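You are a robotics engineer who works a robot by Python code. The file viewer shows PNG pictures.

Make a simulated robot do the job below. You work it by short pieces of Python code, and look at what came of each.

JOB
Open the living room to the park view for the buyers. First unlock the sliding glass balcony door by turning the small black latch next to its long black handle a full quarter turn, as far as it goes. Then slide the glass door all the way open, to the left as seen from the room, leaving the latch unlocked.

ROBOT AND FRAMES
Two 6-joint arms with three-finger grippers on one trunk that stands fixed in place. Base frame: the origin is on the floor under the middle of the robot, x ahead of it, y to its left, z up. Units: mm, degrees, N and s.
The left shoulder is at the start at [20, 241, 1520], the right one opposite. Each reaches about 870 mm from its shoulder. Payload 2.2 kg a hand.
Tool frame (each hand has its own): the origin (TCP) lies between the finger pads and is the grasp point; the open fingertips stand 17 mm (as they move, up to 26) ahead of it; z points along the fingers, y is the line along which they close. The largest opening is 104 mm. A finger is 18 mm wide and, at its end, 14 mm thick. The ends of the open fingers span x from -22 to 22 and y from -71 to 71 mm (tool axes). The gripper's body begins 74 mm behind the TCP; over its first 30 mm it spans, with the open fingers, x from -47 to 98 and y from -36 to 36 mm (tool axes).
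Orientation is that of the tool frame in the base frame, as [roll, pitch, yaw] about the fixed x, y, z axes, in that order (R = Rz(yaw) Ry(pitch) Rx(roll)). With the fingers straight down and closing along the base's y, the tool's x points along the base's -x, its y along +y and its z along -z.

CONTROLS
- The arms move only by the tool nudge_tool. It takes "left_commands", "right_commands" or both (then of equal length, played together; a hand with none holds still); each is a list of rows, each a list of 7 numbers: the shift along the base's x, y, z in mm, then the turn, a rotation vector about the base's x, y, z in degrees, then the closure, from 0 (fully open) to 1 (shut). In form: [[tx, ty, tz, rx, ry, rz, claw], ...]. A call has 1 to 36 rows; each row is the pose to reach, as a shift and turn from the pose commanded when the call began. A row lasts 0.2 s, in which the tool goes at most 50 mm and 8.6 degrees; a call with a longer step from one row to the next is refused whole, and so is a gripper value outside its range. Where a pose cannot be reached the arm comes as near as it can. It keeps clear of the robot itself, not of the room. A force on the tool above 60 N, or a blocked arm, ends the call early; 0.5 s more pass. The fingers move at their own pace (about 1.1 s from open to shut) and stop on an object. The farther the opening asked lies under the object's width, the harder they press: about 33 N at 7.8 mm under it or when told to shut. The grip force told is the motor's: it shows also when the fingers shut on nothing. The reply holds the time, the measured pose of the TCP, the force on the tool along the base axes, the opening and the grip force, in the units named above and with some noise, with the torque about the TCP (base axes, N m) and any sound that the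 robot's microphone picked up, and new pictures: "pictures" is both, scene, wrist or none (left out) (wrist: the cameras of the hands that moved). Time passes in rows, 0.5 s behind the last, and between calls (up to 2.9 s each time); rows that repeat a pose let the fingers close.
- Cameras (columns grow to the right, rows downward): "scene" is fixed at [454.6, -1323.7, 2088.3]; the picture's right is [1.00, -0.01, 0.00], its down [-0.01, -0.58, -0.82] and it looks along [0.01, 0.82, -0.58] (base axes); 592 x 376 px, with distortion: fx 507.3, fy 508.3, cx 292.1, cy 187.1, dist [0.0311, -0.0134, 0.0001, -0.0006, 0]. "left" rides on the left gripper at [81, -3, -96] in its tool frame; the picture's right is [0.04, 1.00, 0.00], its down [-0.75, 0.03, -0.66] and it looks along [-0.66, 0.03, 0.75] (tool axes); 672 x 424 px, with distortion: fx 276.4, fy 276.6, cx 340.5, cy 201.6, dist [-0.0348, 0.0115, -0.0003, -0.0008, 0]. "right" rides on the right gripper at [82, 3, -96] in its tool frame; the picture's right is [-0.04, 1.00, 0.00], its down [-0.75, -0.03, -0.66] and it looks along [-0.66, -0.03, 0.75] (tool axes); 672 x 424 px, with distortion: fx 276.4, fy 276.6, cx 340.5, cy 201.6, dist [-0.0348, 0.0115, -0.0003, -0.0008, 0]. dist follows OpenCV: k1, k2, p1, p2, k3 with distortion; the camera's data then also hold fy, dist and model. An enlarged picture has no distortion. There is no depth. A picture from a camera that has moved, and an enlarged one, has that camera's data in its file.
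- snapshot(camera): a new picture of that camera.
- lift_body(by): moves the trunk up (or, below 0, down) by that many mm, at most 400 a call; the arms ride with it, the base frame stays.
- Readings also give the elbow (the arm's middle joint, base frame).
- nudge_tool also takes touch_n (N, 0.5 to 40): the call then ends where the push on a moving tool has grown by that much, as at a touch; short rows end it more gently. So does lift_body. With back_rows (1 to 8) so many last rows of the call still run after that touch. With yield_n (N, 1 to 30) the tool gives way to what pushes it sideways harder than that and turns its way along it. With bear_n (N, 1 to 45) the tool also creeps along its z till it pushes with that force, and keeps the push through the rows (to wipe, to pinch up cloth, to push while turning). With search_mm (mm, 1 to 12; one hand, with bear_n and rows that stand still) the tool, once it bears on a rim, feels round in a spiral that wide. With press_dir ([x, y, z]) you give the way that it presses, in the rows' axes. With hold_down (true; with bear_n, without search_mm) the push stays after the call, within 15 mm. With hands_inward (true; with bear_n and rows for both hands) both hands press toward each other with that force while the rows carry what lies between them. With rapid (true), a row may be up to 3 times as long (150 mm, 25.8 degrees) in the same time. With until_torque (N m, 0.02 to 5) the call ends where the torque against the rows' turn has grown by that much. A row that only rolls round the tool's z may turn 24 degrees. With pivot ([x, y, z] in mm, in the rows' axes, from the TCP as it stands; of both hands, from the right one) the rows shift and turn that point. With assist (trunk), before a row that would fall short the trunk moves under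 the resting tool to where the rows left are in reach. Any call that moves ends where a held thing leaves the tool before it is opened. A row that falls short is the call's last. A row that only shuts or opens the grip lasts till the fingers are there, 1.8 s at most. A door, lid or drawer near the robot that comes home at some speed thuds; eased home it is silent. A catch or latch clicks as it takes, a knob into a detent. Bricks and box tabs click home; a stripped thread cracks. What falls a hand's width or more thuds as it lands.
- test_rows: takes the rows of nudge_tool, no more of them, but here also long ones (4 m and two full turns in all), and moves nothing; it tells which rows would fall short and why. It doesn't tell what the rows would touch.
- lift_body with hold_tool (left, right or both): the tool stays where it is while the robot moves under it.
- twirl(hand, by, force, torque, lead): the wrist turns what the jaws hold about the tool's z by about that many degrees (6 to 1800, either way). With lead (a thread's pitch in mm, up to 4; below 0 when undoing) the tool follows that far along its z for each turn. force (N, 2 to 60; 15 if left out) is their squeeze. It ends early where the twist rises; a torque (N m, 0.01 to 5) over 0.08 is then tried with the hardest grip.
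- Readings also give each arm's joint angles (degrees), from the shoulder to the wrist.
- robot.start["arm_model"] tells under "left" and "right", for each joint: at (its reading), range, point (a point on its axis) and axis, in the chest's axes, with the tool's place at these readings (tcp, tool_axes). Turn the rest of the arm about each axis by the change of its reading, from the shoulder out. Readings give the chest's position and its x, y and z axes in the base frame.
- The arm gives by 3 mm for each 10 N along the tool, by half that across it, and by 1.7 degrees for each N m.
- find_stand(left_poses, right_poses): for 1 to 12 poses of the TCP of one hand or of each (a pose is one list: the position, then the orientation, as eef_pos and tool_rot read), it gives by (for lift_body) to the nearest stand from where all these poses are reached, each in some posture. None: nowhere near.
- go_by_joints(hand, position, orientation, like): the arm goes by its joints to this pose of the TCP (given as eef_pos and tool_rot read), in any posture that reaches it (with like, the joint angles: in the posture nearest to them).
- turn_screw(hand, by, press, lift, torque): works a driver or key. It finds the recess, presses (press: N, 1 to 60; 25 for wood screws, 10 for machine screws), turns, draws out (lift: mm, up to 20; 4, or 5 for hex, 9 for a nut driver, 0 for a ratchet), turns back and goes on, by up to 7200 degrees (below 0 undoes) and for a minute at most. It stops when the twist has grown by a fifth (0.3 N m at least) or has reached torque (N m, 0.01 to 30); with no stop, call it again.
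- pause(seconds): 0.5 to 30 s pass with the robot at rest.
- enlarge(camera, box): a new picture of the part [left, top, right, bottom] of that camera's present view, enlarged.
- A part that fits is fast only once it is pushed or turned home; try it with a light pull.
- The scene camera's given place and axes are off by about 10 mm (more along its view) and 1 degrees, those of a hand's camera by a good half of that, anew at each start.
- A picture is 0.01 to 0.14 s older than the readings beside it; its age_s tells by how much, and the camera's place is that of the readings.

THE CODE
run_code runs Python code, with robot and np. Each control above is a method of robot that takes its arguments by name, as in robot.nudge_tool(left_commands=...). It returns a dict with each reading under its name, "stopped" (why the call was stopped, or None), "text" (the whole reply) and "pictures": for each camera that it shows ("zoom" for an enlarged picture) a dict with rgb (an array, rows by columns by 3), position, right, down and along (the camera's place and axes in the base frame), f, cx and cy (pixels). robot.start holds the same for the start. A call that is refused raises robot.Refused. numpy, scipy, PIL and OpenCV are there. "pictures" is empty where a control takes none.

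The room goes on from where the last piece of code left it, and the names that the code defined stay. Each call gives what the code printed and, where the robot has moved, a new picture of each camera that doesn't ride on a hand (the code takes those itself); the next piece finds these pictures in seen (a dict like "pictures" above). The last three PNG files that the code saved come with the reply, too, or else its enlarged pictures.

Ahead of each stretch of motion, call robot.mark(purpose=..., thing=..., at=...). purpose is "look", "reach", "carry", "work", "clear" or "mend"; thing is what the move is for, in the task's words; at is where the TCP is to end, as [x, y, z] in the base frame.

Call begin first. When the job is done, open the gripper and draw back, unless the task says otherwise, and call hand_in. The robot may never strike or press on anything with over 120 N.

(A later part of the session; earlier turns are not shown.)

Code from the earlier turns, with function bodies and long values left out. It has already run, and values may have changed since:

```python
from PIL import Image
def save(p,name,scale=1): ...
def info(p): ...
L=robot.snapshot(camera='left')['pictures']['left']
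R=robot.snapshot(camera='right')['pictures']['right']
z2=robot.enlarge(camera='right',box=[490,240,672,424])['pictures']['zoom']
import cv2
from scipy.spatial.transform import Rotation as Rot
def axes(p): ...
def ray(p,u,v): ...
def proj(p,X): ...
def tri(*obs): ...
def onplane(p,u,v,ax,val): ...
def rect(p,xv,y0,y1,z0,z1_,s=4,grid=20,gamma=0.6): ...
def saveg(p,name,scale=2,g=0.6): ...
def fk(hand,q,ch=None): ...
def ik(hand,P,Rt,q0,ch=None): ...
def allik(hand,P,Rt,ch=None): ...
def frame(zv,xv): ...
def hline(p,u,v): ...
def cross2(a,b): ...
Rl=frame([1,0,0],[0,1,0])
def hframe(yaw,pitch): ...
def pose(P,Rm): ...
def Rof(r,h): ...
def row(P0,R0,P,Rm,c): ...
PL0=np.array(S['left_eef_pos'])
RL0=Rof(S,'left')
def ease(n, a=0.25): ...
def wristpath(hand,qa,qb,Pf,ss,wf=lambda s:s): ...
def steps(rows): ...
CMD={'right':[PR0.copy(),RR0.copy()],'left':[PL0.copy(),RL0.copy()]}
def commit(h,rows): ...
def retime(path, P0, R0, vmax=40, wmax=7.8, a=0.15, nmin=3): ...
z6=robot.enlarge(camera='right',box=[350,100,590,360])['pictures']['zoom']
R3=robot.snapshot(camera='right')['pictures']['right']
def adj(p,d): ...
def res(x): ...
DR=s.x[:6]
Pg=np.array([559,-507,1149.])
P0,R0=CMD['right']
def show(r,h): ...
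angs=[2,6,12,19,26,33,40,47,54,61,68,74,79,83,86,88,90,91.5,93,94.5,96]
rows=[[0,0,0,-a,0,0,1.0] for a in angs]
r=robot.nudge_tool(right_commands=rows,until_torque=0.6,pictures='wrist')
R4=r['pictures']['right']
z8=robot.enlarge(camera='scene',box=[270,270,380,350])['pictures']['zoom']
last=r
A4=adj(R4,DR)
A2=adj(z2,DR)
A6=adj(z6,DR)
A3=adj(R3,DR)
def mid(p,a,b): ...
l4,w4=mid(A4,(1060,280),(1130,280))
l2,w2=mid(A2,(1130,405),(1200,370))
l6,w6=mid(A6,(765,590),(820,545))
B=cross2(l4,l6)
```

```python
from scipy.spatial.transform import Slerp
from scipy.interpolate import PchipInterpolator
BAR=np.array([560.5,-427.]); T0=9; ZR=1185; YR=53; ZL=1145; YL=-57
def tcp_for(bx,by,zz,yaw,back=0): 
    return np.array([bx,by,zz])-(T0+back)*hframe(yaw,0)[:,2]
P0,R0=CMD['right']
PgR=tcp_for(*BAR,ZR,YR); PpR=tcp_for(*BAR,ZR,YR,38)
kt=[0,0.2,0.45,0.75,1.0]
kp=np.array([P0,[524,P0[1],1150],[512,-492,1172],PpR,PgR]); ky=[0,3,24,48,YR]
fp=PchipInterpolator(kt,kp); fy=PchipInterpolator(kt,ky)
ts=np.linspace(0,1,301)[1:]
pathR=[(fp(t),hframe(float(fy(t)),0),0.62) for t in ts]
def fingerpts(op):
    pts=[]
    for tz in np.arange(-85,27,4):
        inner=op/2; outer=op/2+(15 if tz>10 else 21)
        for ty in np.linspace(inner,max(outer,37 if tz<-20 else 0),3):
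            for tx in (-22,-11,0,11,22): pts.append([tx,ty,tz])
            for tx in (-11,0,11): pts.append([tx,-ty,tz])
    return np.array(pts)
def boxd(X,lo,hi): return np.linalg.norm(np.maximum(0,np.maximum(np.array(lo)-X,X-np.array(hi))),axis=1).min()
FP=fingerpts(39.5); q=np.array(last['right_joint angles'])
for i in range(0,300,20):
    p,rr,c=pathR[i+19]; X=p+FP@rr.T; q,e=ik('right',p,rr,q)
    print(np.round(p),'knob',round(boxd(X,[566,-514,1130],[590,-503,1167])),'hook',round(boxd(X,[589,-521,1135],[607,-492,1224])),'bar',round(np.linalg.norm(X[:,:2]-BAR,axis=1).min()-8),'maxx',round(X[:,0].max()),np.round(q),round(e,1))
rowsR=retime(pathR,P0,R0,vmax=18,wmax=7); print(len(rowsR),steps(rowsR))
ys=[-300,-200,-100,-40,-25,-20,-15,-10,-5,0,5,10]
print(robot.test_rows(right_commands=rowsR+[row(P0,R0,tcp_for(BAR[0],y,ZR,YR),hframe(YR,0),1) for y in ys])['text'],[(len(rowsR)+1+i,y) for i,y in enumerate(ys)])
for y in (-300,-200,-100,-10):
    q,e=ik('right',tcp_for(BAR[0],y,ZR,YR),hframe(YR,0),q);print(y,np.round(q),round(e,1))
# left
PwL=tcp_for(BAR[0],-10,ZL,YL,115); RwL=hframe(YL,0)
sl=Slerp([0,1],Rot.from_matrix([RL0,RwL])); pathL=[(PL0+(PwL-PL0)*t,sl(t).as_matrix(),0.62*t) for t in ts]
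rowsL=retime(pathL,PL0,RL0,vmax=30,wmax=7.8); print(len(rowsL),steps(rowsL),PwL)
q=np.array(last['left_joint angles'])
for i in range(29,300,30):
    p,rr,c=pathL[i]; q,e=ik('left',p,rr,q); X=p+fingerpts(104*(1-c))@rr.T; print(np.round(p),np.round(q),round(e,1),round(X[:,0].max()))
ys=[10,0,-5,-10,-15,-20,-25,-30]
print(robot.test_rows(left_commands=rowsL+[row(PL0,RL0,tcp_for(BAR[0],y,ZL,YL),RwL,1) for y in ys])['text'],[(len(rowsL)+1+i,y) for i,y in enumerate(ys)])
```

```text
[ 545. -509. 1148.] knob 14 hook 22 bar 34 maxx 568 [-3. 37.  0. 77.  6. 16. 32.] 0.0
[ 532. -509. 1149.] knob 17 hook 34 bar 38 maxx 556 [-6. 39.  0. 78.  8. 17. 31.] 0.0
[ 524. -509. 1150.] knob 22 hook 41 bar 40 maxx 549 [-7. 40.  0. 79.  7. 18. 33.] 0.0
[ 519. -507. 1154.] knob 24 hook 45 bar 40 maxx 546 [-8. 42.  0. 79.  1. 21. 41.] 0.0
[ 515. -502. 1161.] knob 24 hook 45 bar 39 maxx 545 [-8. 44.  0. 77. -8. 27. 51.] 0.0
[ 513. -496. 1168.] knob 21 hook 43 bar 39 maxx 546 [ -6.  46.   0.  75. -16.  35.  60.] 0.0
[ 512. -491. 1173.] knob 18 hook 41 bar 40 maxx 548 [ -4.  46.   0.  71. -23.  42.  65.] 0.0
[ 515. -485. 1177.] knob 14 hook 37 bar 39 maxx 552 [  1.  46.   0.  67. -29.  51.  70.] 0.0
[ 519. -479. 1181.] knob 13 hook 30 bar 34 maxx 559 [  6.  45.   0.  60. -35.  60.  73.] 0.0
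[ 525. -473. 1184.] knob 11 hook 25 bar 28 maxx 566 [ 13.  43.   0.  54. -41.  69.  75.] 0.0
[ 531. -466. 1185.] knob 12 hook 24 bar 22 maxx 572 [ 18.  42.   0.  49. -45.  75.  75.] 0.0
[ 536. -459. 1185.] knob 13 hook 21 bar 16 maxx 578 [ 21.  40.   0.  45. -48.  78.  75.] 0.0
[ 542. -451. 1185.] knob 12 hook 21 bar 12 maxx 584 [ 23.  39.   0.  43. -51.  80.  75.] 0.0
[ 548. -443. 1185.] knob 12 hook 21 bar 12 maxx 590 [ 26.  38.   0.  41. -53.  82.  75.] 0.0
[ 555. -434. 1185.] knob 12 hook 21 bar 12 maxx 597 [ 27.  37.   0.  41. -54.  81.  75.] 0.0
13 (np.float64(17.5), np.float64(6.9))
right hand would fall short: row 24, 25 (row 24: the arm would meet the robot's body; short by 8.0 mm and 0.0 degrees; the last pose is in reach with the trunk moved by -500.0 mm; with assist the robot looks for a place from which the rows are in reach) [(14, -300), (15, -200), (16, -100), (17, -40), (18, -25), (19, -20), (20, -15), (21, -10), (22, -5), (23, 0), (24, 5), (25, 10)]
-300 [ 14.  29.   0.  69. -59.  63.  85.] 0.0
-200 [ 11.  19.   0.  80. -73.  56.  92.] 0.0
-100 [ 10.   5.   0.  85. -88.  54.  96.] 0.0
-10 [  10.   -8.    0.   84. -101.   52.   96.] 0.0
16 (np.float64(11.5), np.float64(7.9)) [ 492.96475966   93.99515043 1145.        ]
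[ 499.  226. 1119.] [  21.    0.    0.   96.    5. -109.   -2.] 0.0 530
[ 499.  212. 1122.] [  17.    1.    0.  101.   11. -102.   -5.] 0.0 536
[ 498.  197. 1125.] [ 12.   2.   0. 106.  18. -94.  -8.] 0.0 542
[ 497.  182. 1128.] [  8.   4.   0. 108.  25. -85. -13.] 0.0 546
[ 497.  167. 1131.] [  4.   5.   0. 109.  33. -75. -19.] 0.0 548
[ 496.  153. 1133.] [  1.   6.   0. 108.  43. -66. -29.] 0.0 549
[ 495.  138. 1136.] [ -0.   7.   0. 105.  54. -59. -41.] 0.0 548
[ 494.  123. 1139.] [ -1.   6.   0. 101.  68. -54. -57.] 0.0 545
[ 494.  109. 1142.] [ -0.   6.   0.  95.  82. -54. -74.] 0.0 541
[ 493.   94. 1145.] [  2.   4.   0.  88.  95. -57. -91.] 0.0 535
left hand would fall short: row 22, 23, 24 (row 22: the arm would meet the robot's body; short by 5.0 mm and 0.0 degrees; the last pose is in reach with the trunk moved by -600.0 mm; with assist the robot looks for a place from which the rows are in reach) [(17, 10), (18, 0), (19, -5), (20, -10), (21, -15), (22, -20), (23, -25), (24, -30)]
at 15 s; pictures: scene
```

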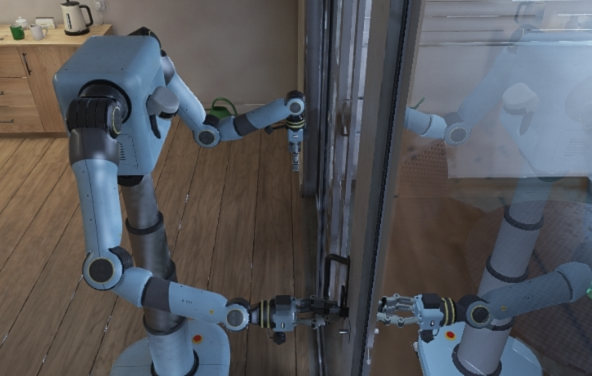

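```python
def retime_n(path,P0,R0,n,vmax=18,wmax=7,a=0.15):
    Ps=np.array([P0]+[p[0] for p in path]); Rs=Rot.from_matrix(np.array([R0]+[p[1] for p in path]))
    d=np.linalg.norm(np.diff(Ps,axis=0),axis=1)/vmax; w=np.degrees((Rs[1:]*Rs[:-1].inv()).magnitude())/wmax
    c=np.cumsum(np.maximum(np.maximum(d,w),1e-9))
    idx=np.clip(np.searchsorted(c,ease(n,a)*c[-1]-1e-9),0,len(path)-1); idx[-1]=len(path)-1
    return [row(P0,R0,*path[i]) for i in idx]
kt=[0,0.27,0.6,1.0]; kp=np.array([P0,[524,P0[1],1150],[512,-492,1174],PpR]); ky=[0,3,25,YR]
fp=PchipInterpolator(kt,kp); fy=PchipInterpolator(kt,ky)
pathR=[(fp(t),hframe(float(fy(t)),0),0.62) for t in ts]
print('min knob',min(boxd(p+FP@rr.T,[566,-514,1130],[590,-503,1167]) for p,rr,c in pathR))
rowsR=[[0,0,0,0,0,0,0.62]]+retime_n(pathR,P0,R0,16)
rowsL2=[[0,0,0,0,0,0,0]]+rowsL
print(len(rowsR),len(rowsL2),steps(rowsR),steps(rowsL2))
tr=robot.test_rows(right_commands=rowsR,left_commands=rowsL2); print(tr['text'])
assert 'every row' in tr['text'] and min(boxd(p+FP@rr.T,[566,-514,1130],[590,-503,1167]) for p,rr,c in pathR)>7
robot.mark(purpose='reach',thing='long black handle of the glass door',at=PpR.tolist())
r=robot.nudge_tool(right_commands=rowsR,left_commands=rowsL2,pictures='wrist'); commit('right',rowsR); commit('left',rowsL2); last=r
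show(r,'both'); R5=r['pictures']['right']; L2=r['pictures']['left']; saveg(R5,'r.png',2,0.7); saveg(L2,'l.png',1.5,0.7)
z9=robot.enlarge(camera='scene',box=[260,250,400,350])['pictures']['zoom']; saveg(z9,'c.png',2,0.7)
```

```text
min knob 11.786198367438727
17 17 (np.float64(12.0), np.float64(4.9)) (np.float64(11.5), np.float64(7.9))
every row is in reach
t 19.5 stopped None
left_eef_pos: [493.3, 93.4, 1147.0]
left_tool_rot: [130.3, 89.8, 73.4]
left_wrist_force: [-0.1, 0.4, 0.0]
left_torque: [-0.01, 0.0, 0.0]
left_grip_width: 39.9
left_grasp_force: 0.1
left_joint angles: [1.7, 4.7, 0.0, 88.0, 94.8, -57.2, -90.5]
left_elbow: [60.1, 266.2, 1181.3]
right_eef_pos: [531.7, -463.7, 1185.8]
right_tool_rot: [-55.0, 89.6, -2.0]
right_wrist_force: [0.5, 0.1, 0.1]
right_torque: [0.01, 0.01, -0.03]
right_grip_width: 40.0
right_grasp_force: 0.1
right_joint angles: [25.0, 40.0, 0.0, 39.1, -50.9, 84.6, 73.7]
right_elbow: [159.8, -463.9, 1295.9]
left joints allow a turn about the tool's z of: [80.0, -260.0]
right joints allow a turn about the tool's z of: [90.0, -240.0]
at 20 s; pictures: scene, r.png, l.png, c.png
```

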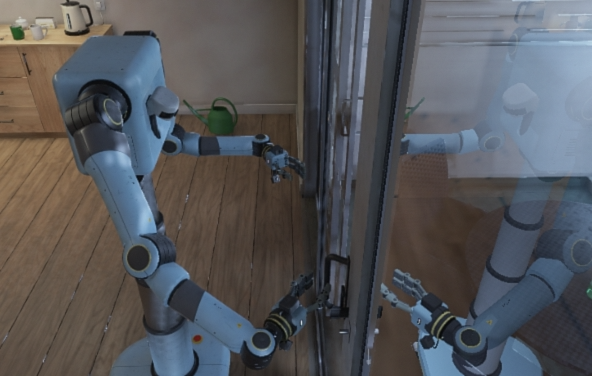

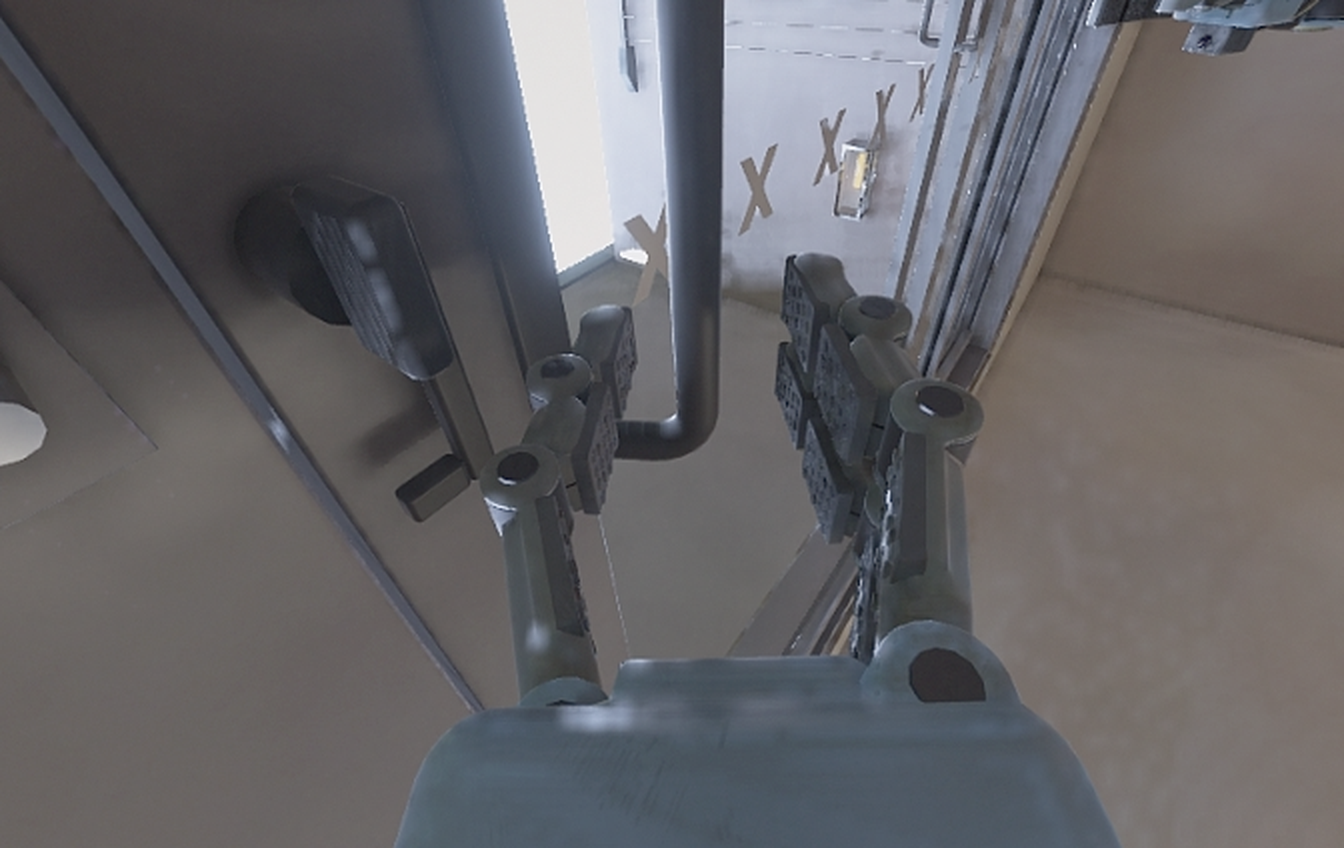

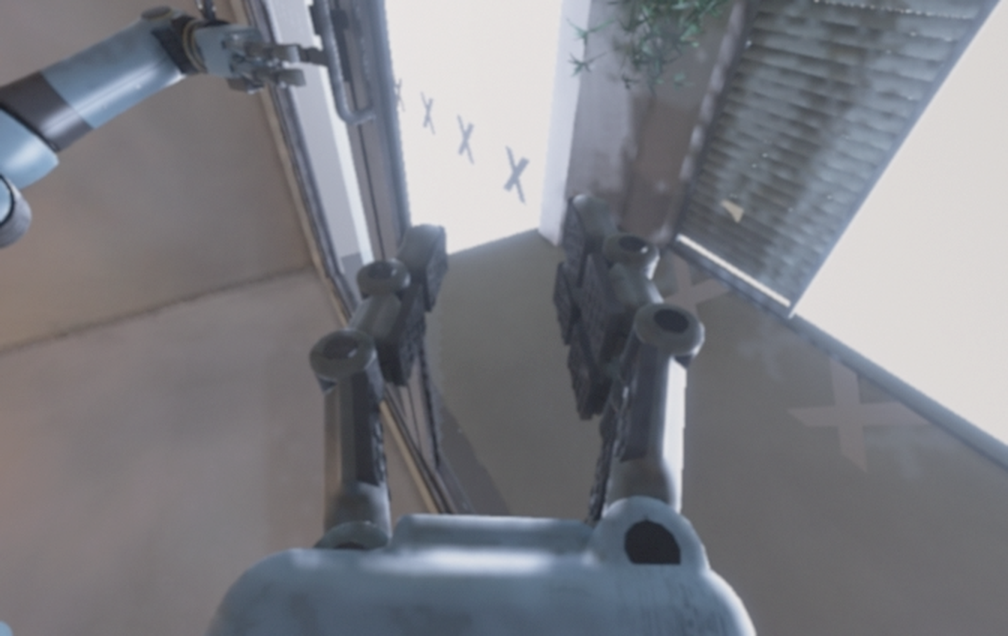

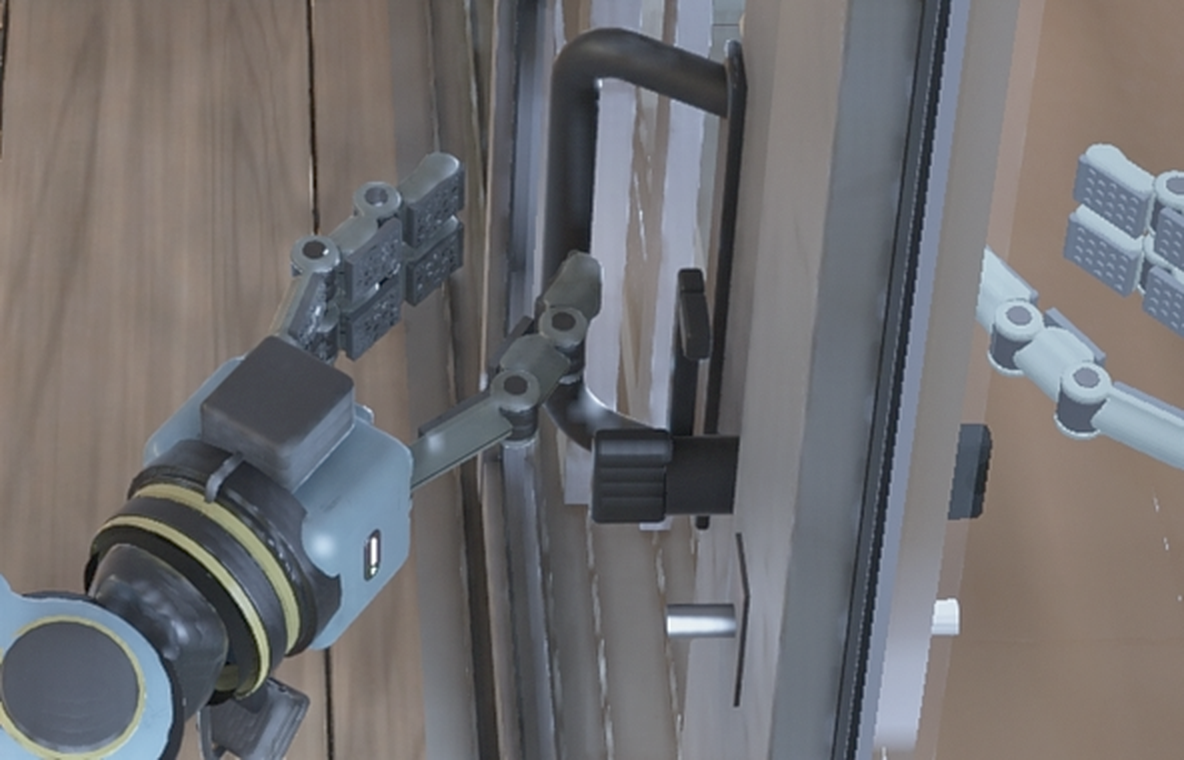

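```python
A5=adj(R5,DR)
l5,w5=mid(A5,(661,100),(724,100))
print(cross2(l5,l6),cross2(l5,l2),cross2(l5,l4))
for dia in (14,15,16): print(dia,l5[0]+l5[1]*dia/w5, l4[0]+l4[1]*dia/w4)
for x in (558,561,564): print(l5[0]+l5[1]*(x-l5[0][0])/l5[1][0])
print('top bend',tri((A5,697/2,428/2),(A6,838/2,730/2)))
print('knob',onplane(A5,408/2,285/2,0,566))
```

```text
[ 570.16740534 -417.88575704] [ 578.65239374 -406.37253129] [ 564.73738175 -425.25372084]
14 [ 556.685611   -436.17911637] [ 582.52028389 -410.71607411]
15 [ 562.45145401 -428.35548137] [ 591.44074526 -403.42353462]
16 [ 568.21729703 -420.53184636] [ 600.36120663 -396.13099513]
[ 558.         -434.39563046]
[ 561.         -430.32494991]
[ 564.         -426.25426936]
top bend (array([ 567.9, -424.3, 1249.5]), [2.4, 2.4])
knob [ 566.  -507.4 1146.4]
at 20 s; pictures: none, as the robot has not moved
```

```python
BAR=np.array([562.5,-427.5]); PgR=tcp_for(*BAR,ZR,YR); P0,R0=CMD['right']
rows=[row(P0,R0,P0+(PgR-P0)*s_,hframe(YR,0),0.62+0.08*s_) for s_ in ease(5,0.3)]
rows+=[rows[-1][:6]+[1.0]]
robot.mark(purpose='reach',thing='long black handle of the glass door',at=PgR.tolist())
r=robot.nudge_tool(right_commands=rows,pictures='wrist'); commit('right',rows); last=r
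show(r,'right'); R6=r['pictures']['right']; saveg(R6,'r.png',1.5,0.7)
z9=robot.enlarge(camera='scene',box=[280,260,390,335])['pictures']['zoom']; saveg(z9,'c.png',2,0.7)
```

```text
t 21.6 stopped None
right_eef_pos: [556.9, -434.2, 1185.0]
right_tool_rot: [-22.2, 89.7, 30.8]
right_wrist_force: [2.3, -0.9, 0.4]
right_torque: [0.05, 0.07, 0.0]
right_grip_width: 13.2
right_grasp_force: 33.1
right_joint angles: [27.0, 36.8, 0.0, 40.1, -54.0, 81.6, 75.0]
right_elbow: [172.7, -445.7, 1289.0]
right joints allow a turn about the tool's z of: [90.0, -240.0]
at 22 s; pictures: scene, r.png, c.png
```

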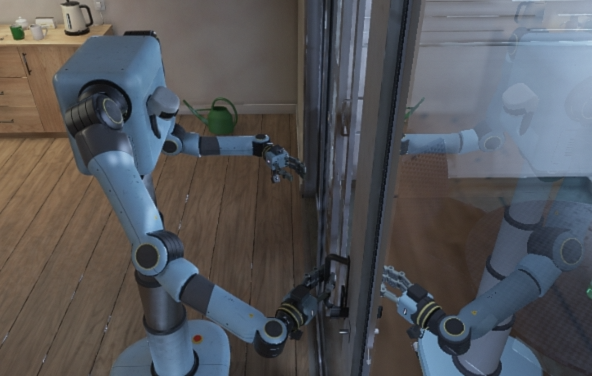

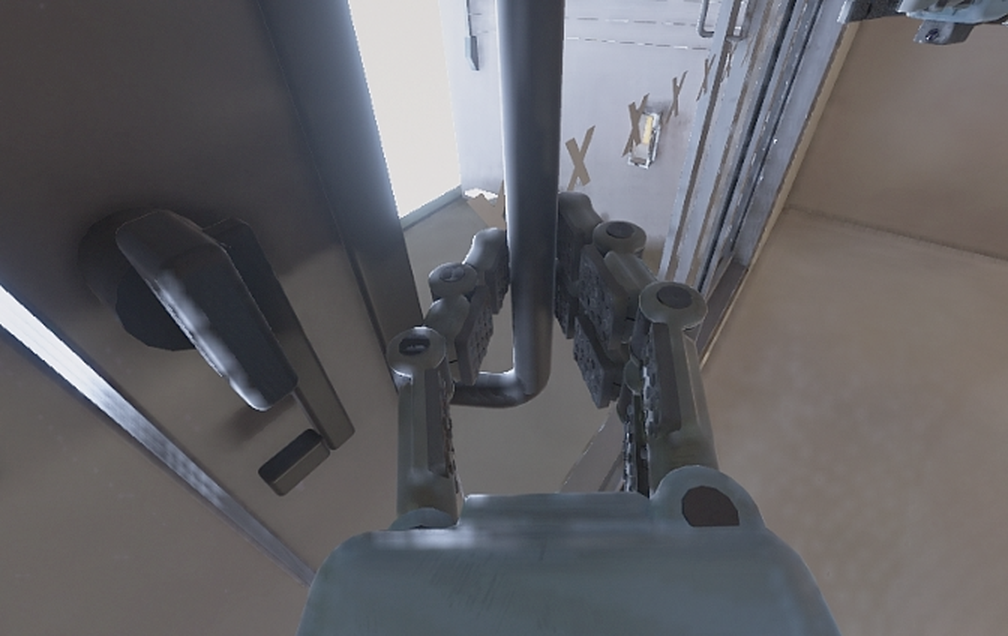

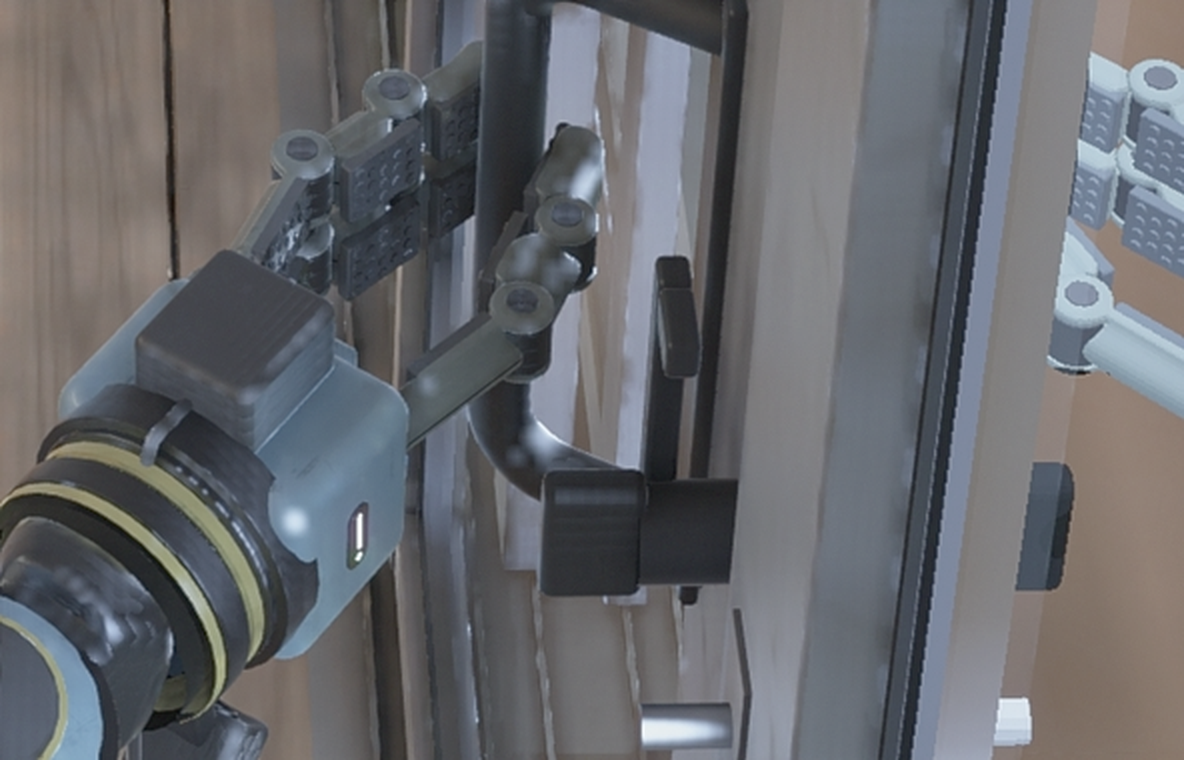

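```python
D=422
rows=[[0,D*s_,0,0,0,0,1.0] for s_ in ease(34,0.22)]
print(steps(rows)); tr=robot.test_rows(right_commands=rows); print(tr['text'])
assert 'every row' in tr['text']
robot.mark(purpose='work',thing='sliding glass door',at=(PgR+[0,D,0]).tolist())
r=robot.nudge_tool(right_commands=rows,yield_n=15,pictures='wrist'); last=r
show(r,'right'); R7=r['pictures']['right']; saveg(R7,'r.png',1.5,0.7)
L3=robot.snapshot(camera='left')['pictures']['left']; saveg(L3,'l.png',2,0.8)
z9=robot.enlarge(camera='scene',box=[250,130,400,240])['pictures']['zoom']; saveg(z9,'c.png',2,0.7)
```

```text
(np.float64(15.9), np.float64(0.0))
every row is in reach
t 28.7 stopped None
right_eef_pos: [556.1, -19.1, 1184.8]
right_tool_rot: [11.6, 90.0, 64.1]
right_wrist_force: [2.0, -13.4, 2.2]
right_torque: [0.06, 0.27, -0.21]
right_grip_width: 13.2
right_grasp_force: 32.1
right_joint angles: [10.1, -7.9, 0.0, 84.4, -101.3, 51.9, 95.6]
right_elbow: [110.0, -195.1, 1189.2]
right joints allow a turn about the tool's z of: [70.0, -260.0]
at 29 s; pictures: scene, r.png, l.png, c.png
```

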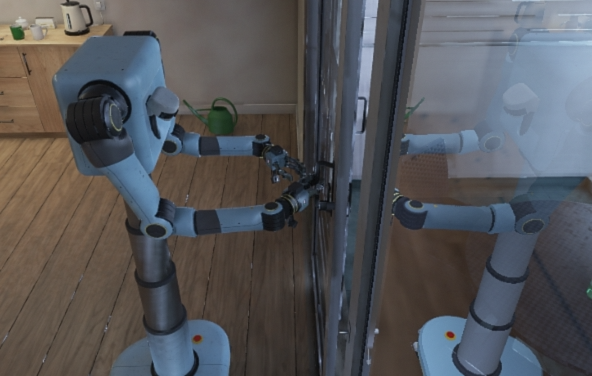

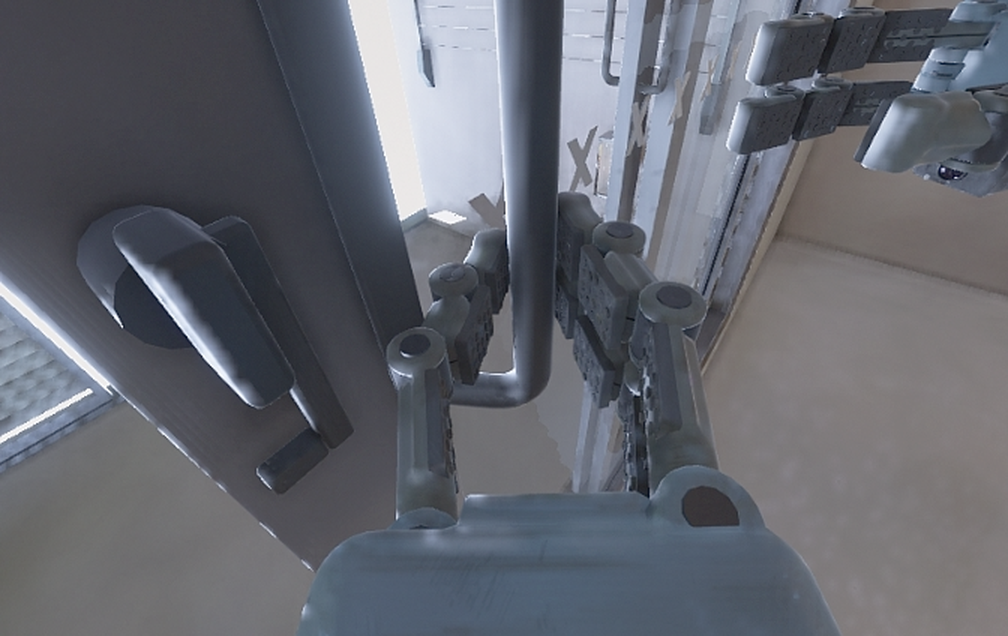

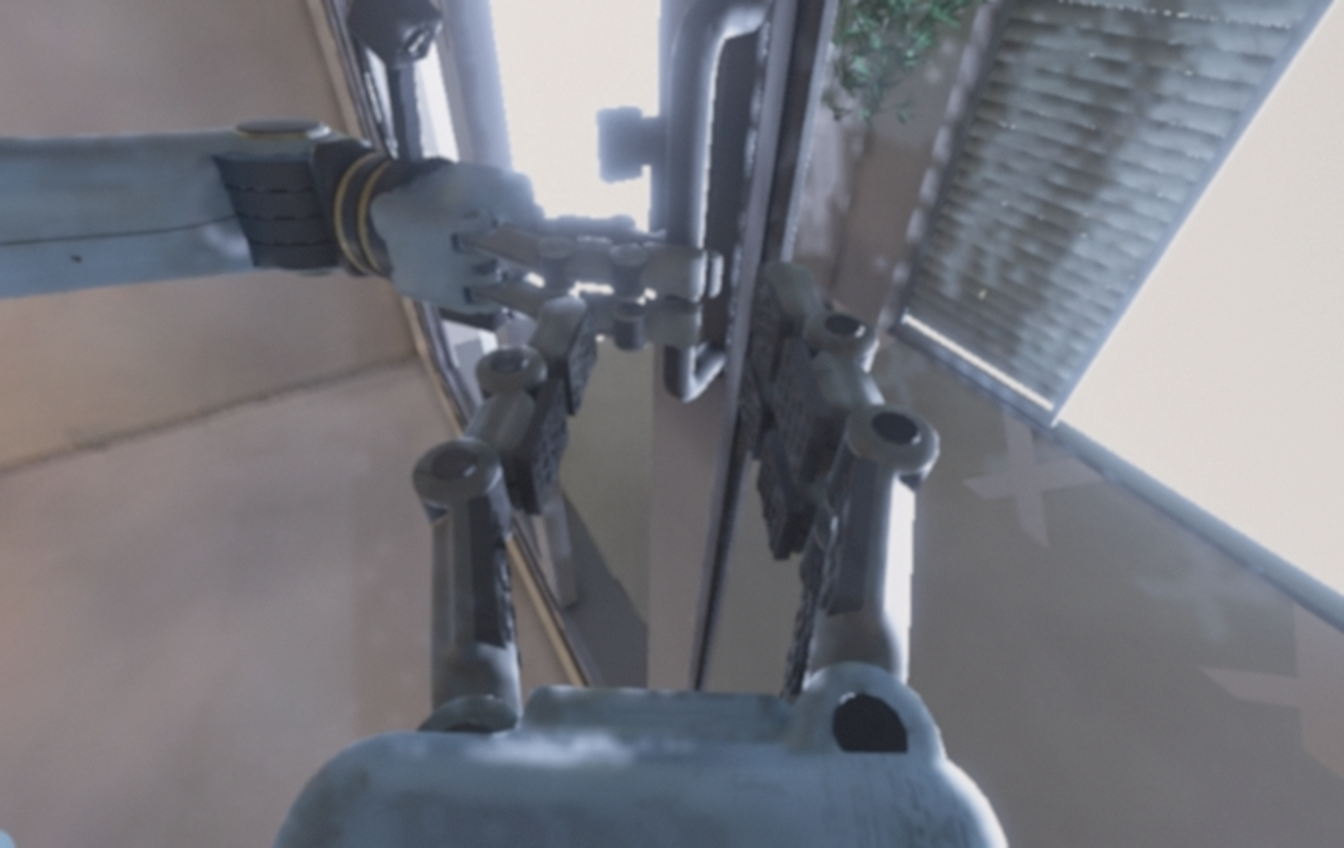

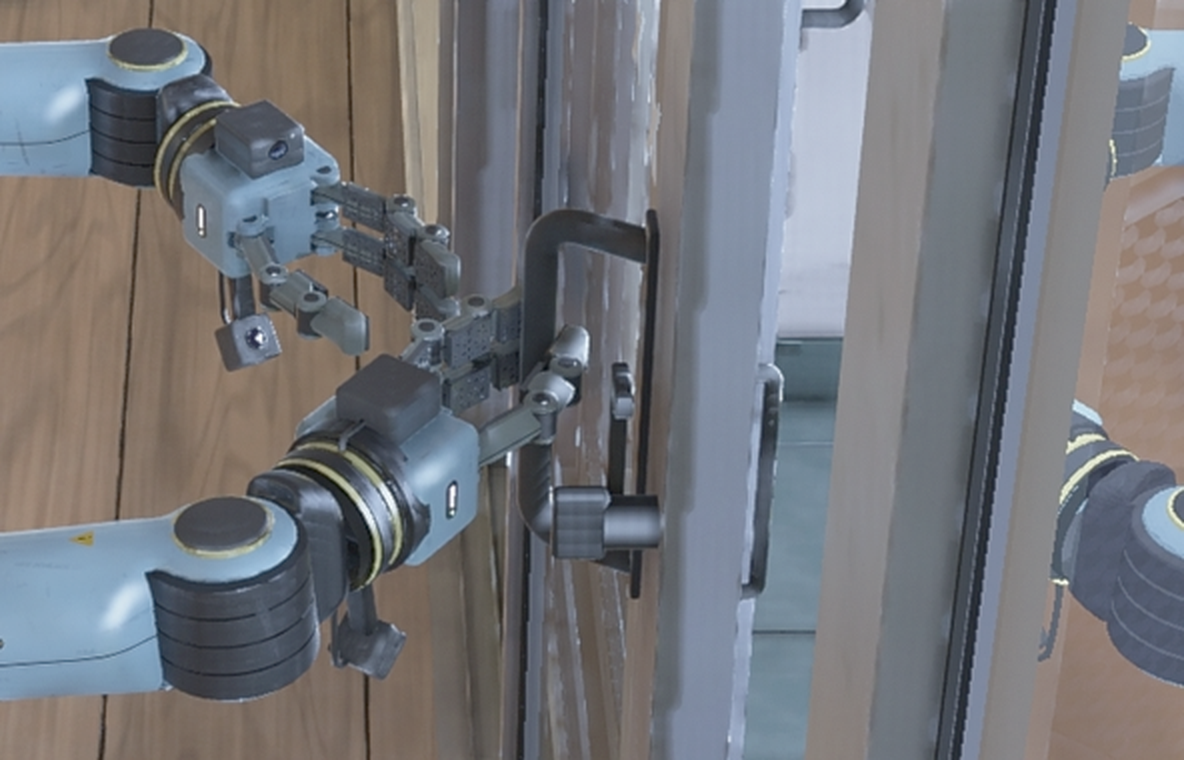

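```python
def rectz(p,zv,x0,x1,y0,y1,s=1,grid=100,gamma=0.6):
    ys=np.arange(y1,y0,-1/s); xs=np.arange(x1,x0,-1/s)
    Y,X=np.meshgrid(ys,xs); Pt=np.stack([X.ravel(),Y.ravel(),np.full(Y.size,zv)],1)
    uv=proj(p,Pt).astype(np.float32)
    im=cv2.remap(np.asarray(p['rgb']).astype(np.uint8),uv[:,0].reshape(Y.shape),uv[:,1].reshape(Y.shape),cv2.INTER_CUBIC)
    im=(255*(im/255.)**gamma).astype(np.uint8).copy()
    for y in range(int(y1),int(y0),-grid):
        c=int((y1-y)*s); cv2.line(im,(c,0),(c,12),(0,255,0),1); cv2.putText(im,str(y),(c+2,22),0,0.35,(255,255,0),1)
    for x in range(int(x1),int(x0),-grid):
        c=int((x1-x)*s); cv2.line(im,(0,c),(12,c),(0,255,0),1); cv2.putText(im,str(x),(2,c-2),0,0.35,(255,255,0),1)
    return im
Image.fromarray(np.vstack([rectz(L,10,400,900,-600,1800,0.6),rectz(adj(R,DR),10,400,900,-1700,700,0.6)])).save('a.png')
z10=robot.enlarge(camera='scene',box=[250,60,390,240])['pictures']['zoom']; saveg(z10,'c.png',2,0.7)
z11=robot.enlarge(camera='right',box=[370,0,560,160])['pictures']['zoom']; saveg(z11,'b.png',2,0.9)
BAR2=BAR+np.array([556.1-556.9,-19.1+434.2]); print(BAR2)
PL,RL=CMD['left']
for yl,zl in [(-57,1145),(-59,1142),(-61,1142)]:
    print(yl,robot.test_rows(left_commands=[row(PL,RL,tcp_for(BAR2[0],y,zl,yl),hframe(yl,0),0.62) for y in (30,-12,-16,-20,-24)],right_commands=[[-100,-170,0,0,0,0,.62]]*5)['text'])
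```

```text
[561.7 -12.4]
-57 left hand would fall short: row 4, 5 (row 4: the arm would meet the robot's body; short by 4.0 mm and 0.0 degrees; the last pose is in reach with the trunk moved by -550.0 mm; with assist the robot looks for a place from which the rows are in reach)
-59 left hand would fall short: row 5 (row 5: the arm would meet the robot's body; short by 4.0 mm and 0.0 degrees; the last pose is in reach with the trunk moved by -500.0 mm; with assist the robot looks for a place from which the rows are in reach)
-61 every row is in reach
at 29 s; pictures: scene, a.png, c.png, b.png
```

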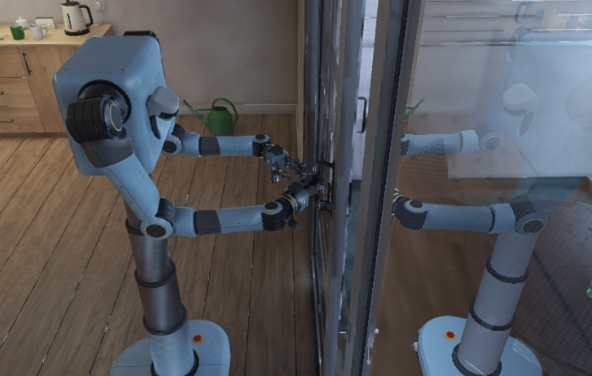

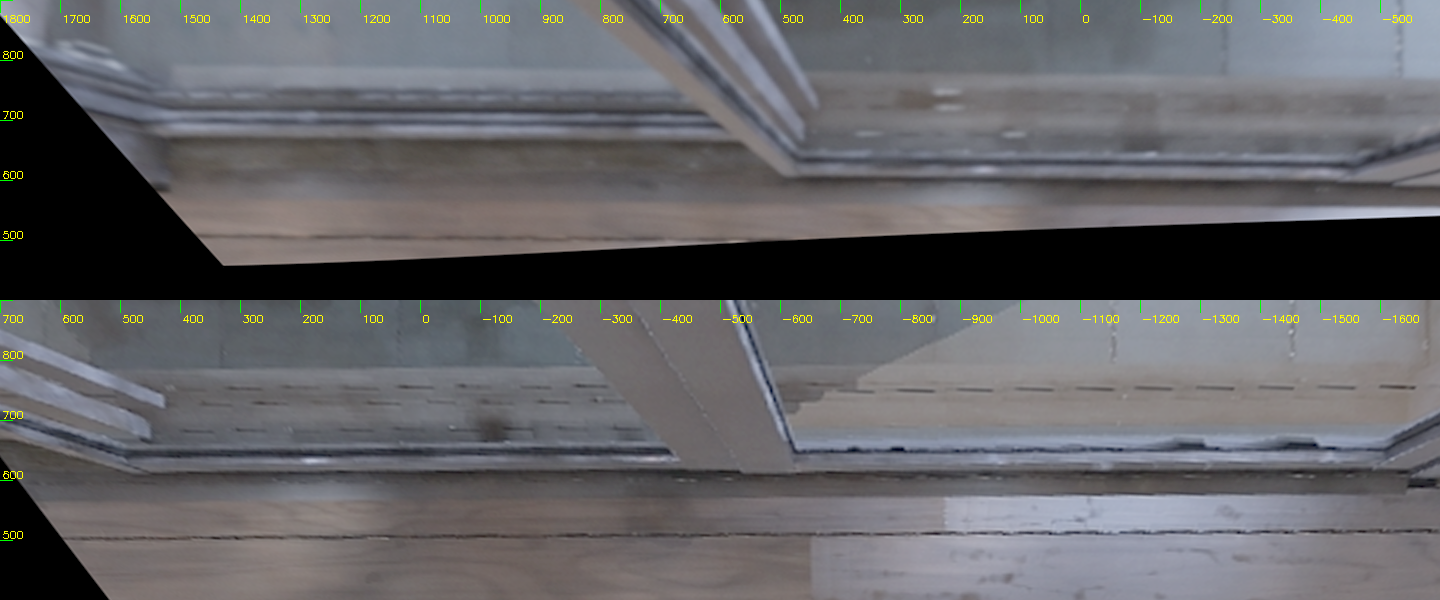

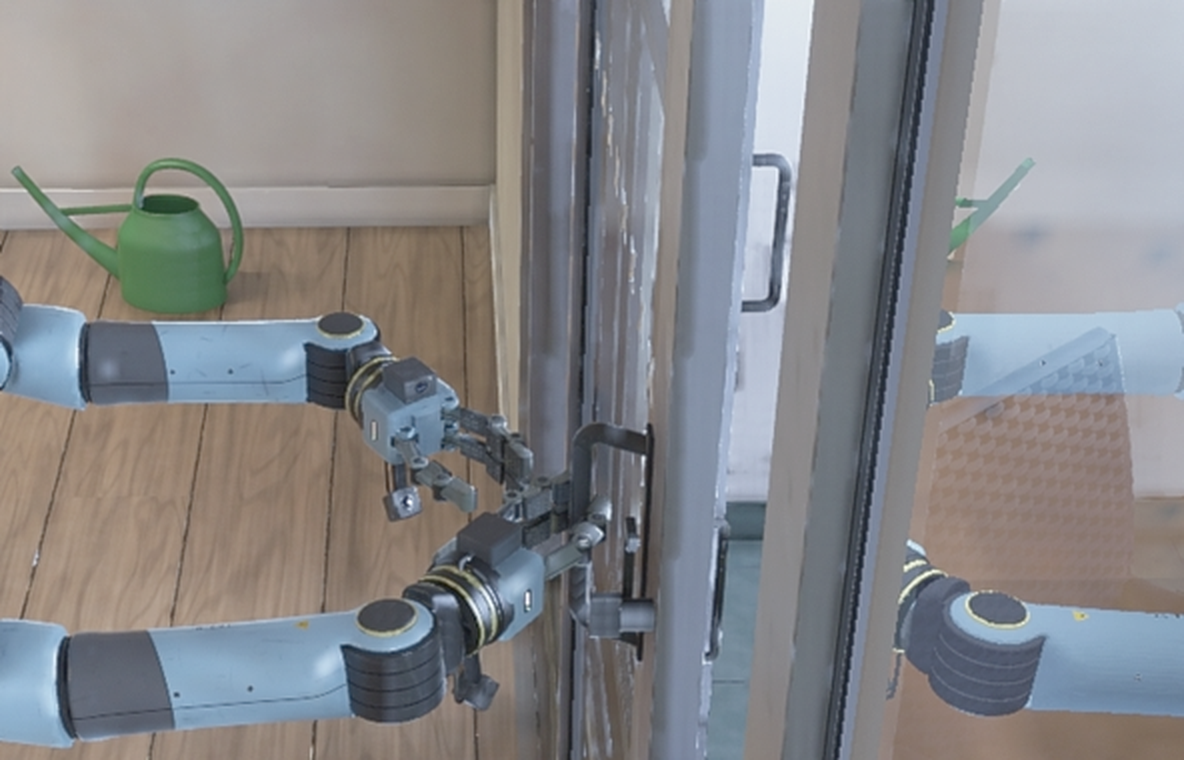

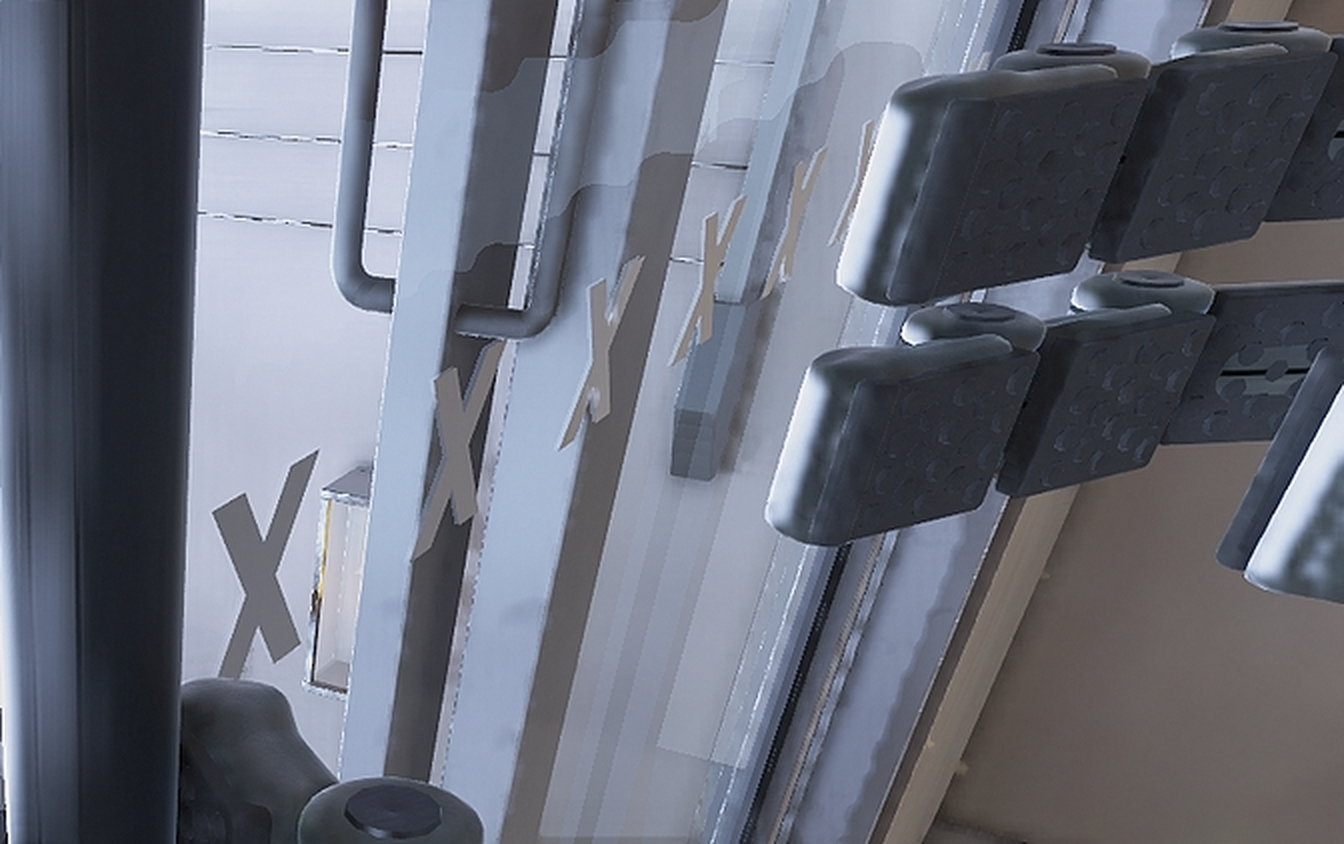

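```python
zt=hframe(YR,0)[:,2]
rows=[[0,-4,0,0,0,0,0.66]]+[[*( -zt*190*s_+np.array([0,-4,0])).tolist(),0,0,0,0.66*float(np.clip((1-s_)/0.6,0,1))] for s_ in ease(10,0.35)]
Pend=np.array([556.1,-12.7,1185])+np.array(rows[-1][:3])
tr=robot.test_rows(right_commands=rows); print(tr['text'],steps(rows),np.round(rows,2)[:,[0,1,6]].tolist())
# clearance of the opening fingers from latch and door
dy=415
mn=min(min(boxd(X,[565,-514+dy,1130],[590,-503+dy,1167]),boxd(X,[588,-521+dy,1135],[607,-492+dy,1224]),605-X[:,0].max()) for X in [np.array([556.1,-12.7,1185])+np.array(w[:3])+fingerpts(104*(1-w[6]))@hframe(YR,0).T for w in rows]); print(mn)
assert 'every row' in tr['text'] and mn>6
robot.mark(purpose='clear',thing='long black handle of the glass door',at=Pend.tolist())
r=robot.nudge_tool(right_commands=rows); last=r; show(r,'right')
CMD['right']=[np.array(r['right_eef_pos']),Rof(r,'right')]
L4=robot.snapshot(camera='left')['pictures']['left']; saveg(L4,'l.png',2,0.8)
z12=robot.enlarge(camera='scene',box=[250,130,400,240])['pictures']['zoom']; saveg(z12,'c.png',2,0.7)
```

```text
every row is in reach (np.float64(29.2), np.float64(0.0)) [[0.0, -4.0, 0.66], [-2.53, -7.35, 0.66], [-10.08, -17.37, 0.66], [-22.66, -34.06, 0.66], [-39.62, -56.58, 0.66], [-57.22, -79.93, 0.55], [-74.81, -103.27, 0.38], [-91.76, -125.78, 0.22], [-104.32, -142.43, 0.1], [-111.84, -152.42, 0.02], [-114.34, -155.74, 0.0]]
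8.958845999157347
t 31.1 stopped None
right_eef_pos: [441.6, -168.3, 1185.9]
right_tool_rot: [-83.5, 89.8, -30.1]
right_wrist_force: [-0.3, -0.1, 0.6]
right_torque: [-0.01, 0.0, -0.01]
right_grip_width: 103.9
right_grasp_force: 0.1
right_joint angles: [-9.5, 18.9, 0.0, 103.7, -74.4, 49.0, 94.3]
right_elbow: [-4.4, -350.1, 1197.1]
right joints allow a turn about the tool's z of: [70.0, -260.0]
at 31 s; pictures: scene, l.png, c.png
```

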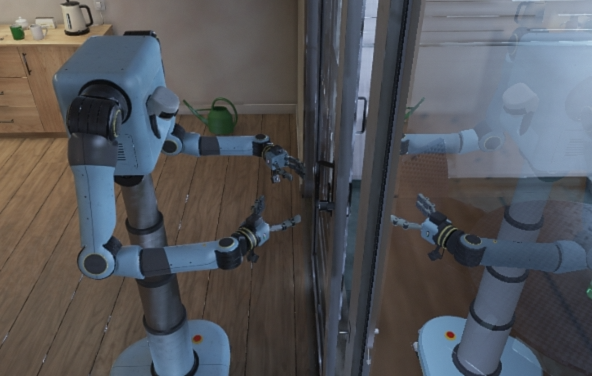

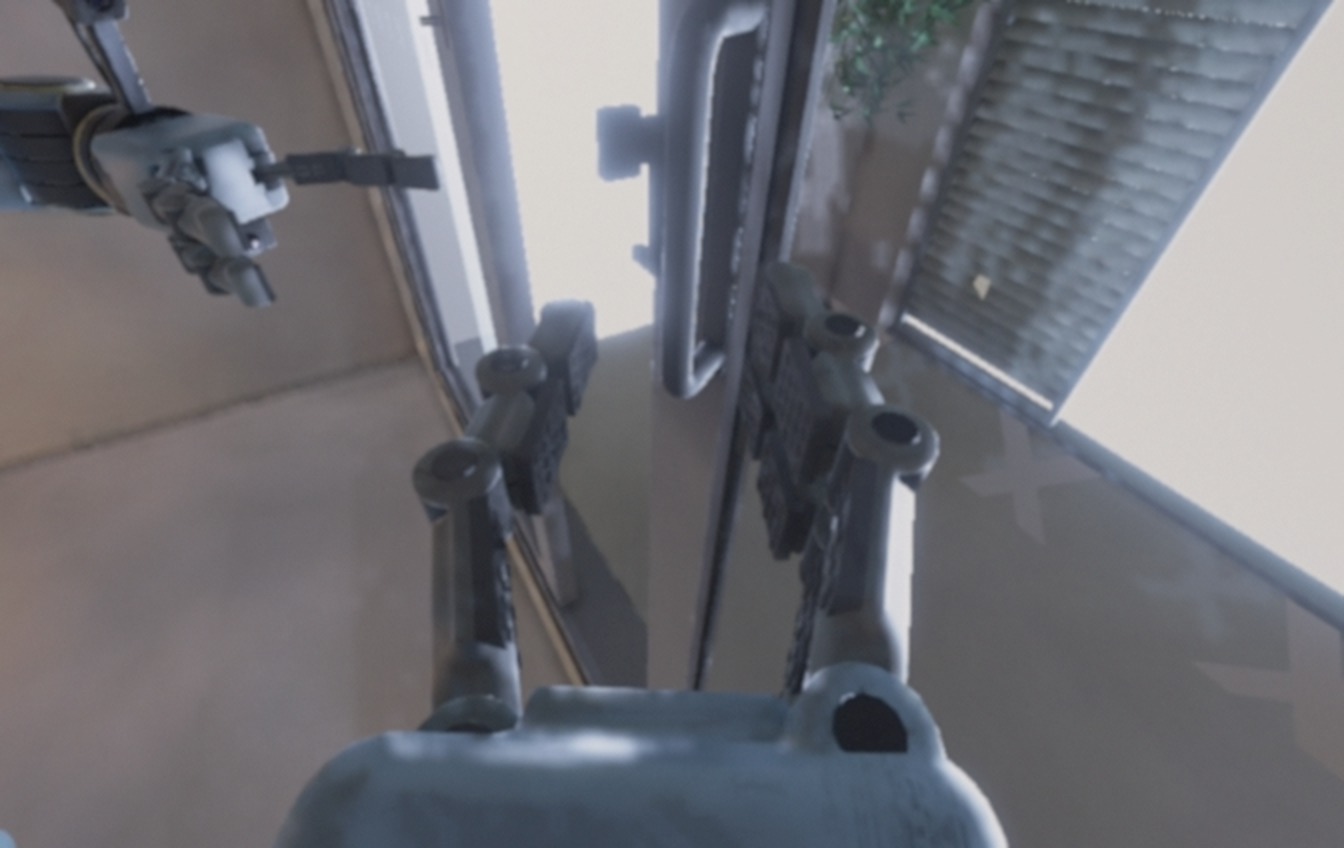

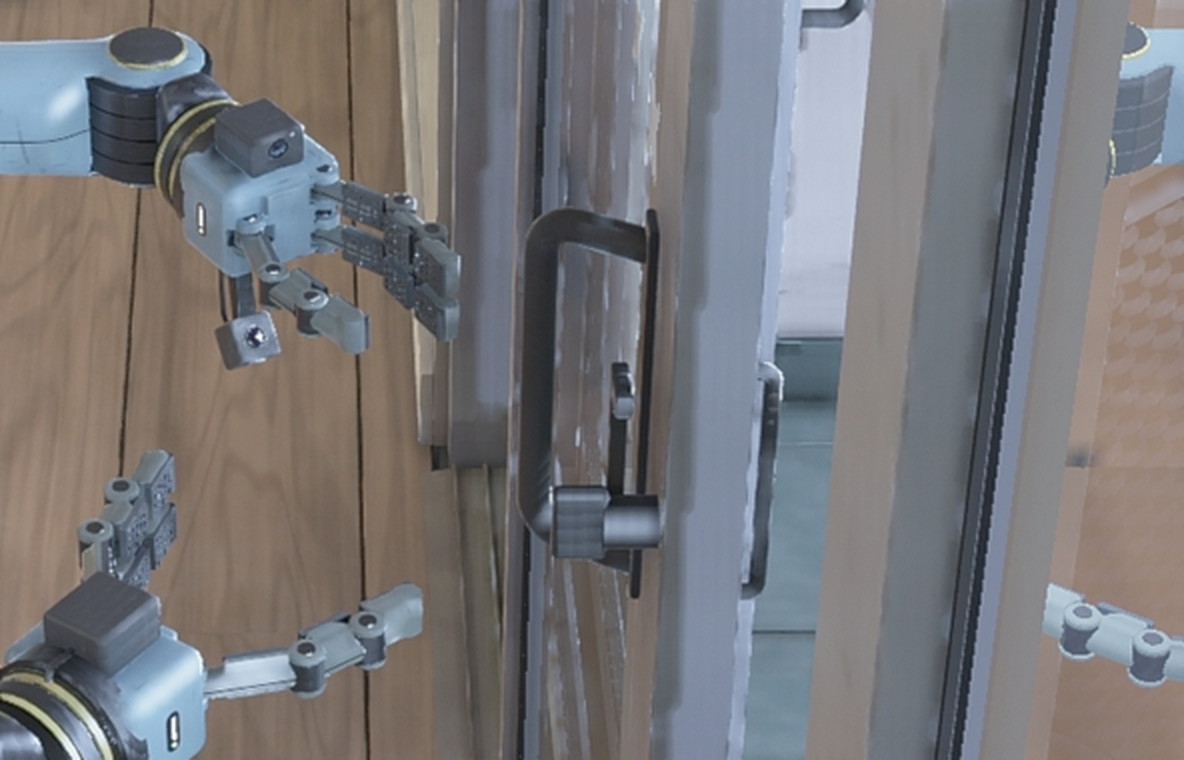

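```python
YL=-59; ZL=1144
PL,RL=CMD['left']; PgL=tcp_for(*BAR2,ZL,YL)
rows=[row(PL,RL,PL+(PgL-PL)*s_,hframe(-57+(YL+57)*s_,0),0.62+0.07*s_) for s_ in ease(9,0.35)]
rows+=[rows[-1][:6]+[1.0]]
tr=robot.test_rows(left_commands=rows); print(tr['text'],steps(rows)); assert 'every row' in tr['text']
robot.mark(purpose='reach',thing='long black handle of the glass door',at=PgL.tolist())
r=robot.nudge_tool(left_commands=rows,pictures='wrist'); commit('left',rows); last=r
show(r,'left'); print(PgL); L5=r['pictures']['left']; saveg(L5,'l.png',1.5,0.8)
z12=robot.enlarge(camera='scene',box=[270,140,380,230])['pictures']['zoom']; saveg(z12,'c.png',2,0.7)
```

```text
every row is in reach (np.float64(20.1), np.float64(0.3))
t 34.0 stopped None
left_eef_pos: [560.4, -3.8, 1144.7]
left_tool_rot: [-19.1, 89.9, -77.9]
left_wrist_force: [6.5, 2.6, 0.8]
left_torque: [-0.03, 0.01, 0.03]
left_grip_width: 10.8
left_grasp_force: 32.9
left_joint angles: [14.9, -7.7, 0.0, 70.6, 85.7, -56.5, -95.4]
left_elbow: [138.1, 195.3, 1198.9]
left joints allow a turn about the tool's z of: [70.0, -260.0]
[ 557.06465733   -4.68549429 1144.        ]
at 34 s; pictures: scene, l.png, c.png
```

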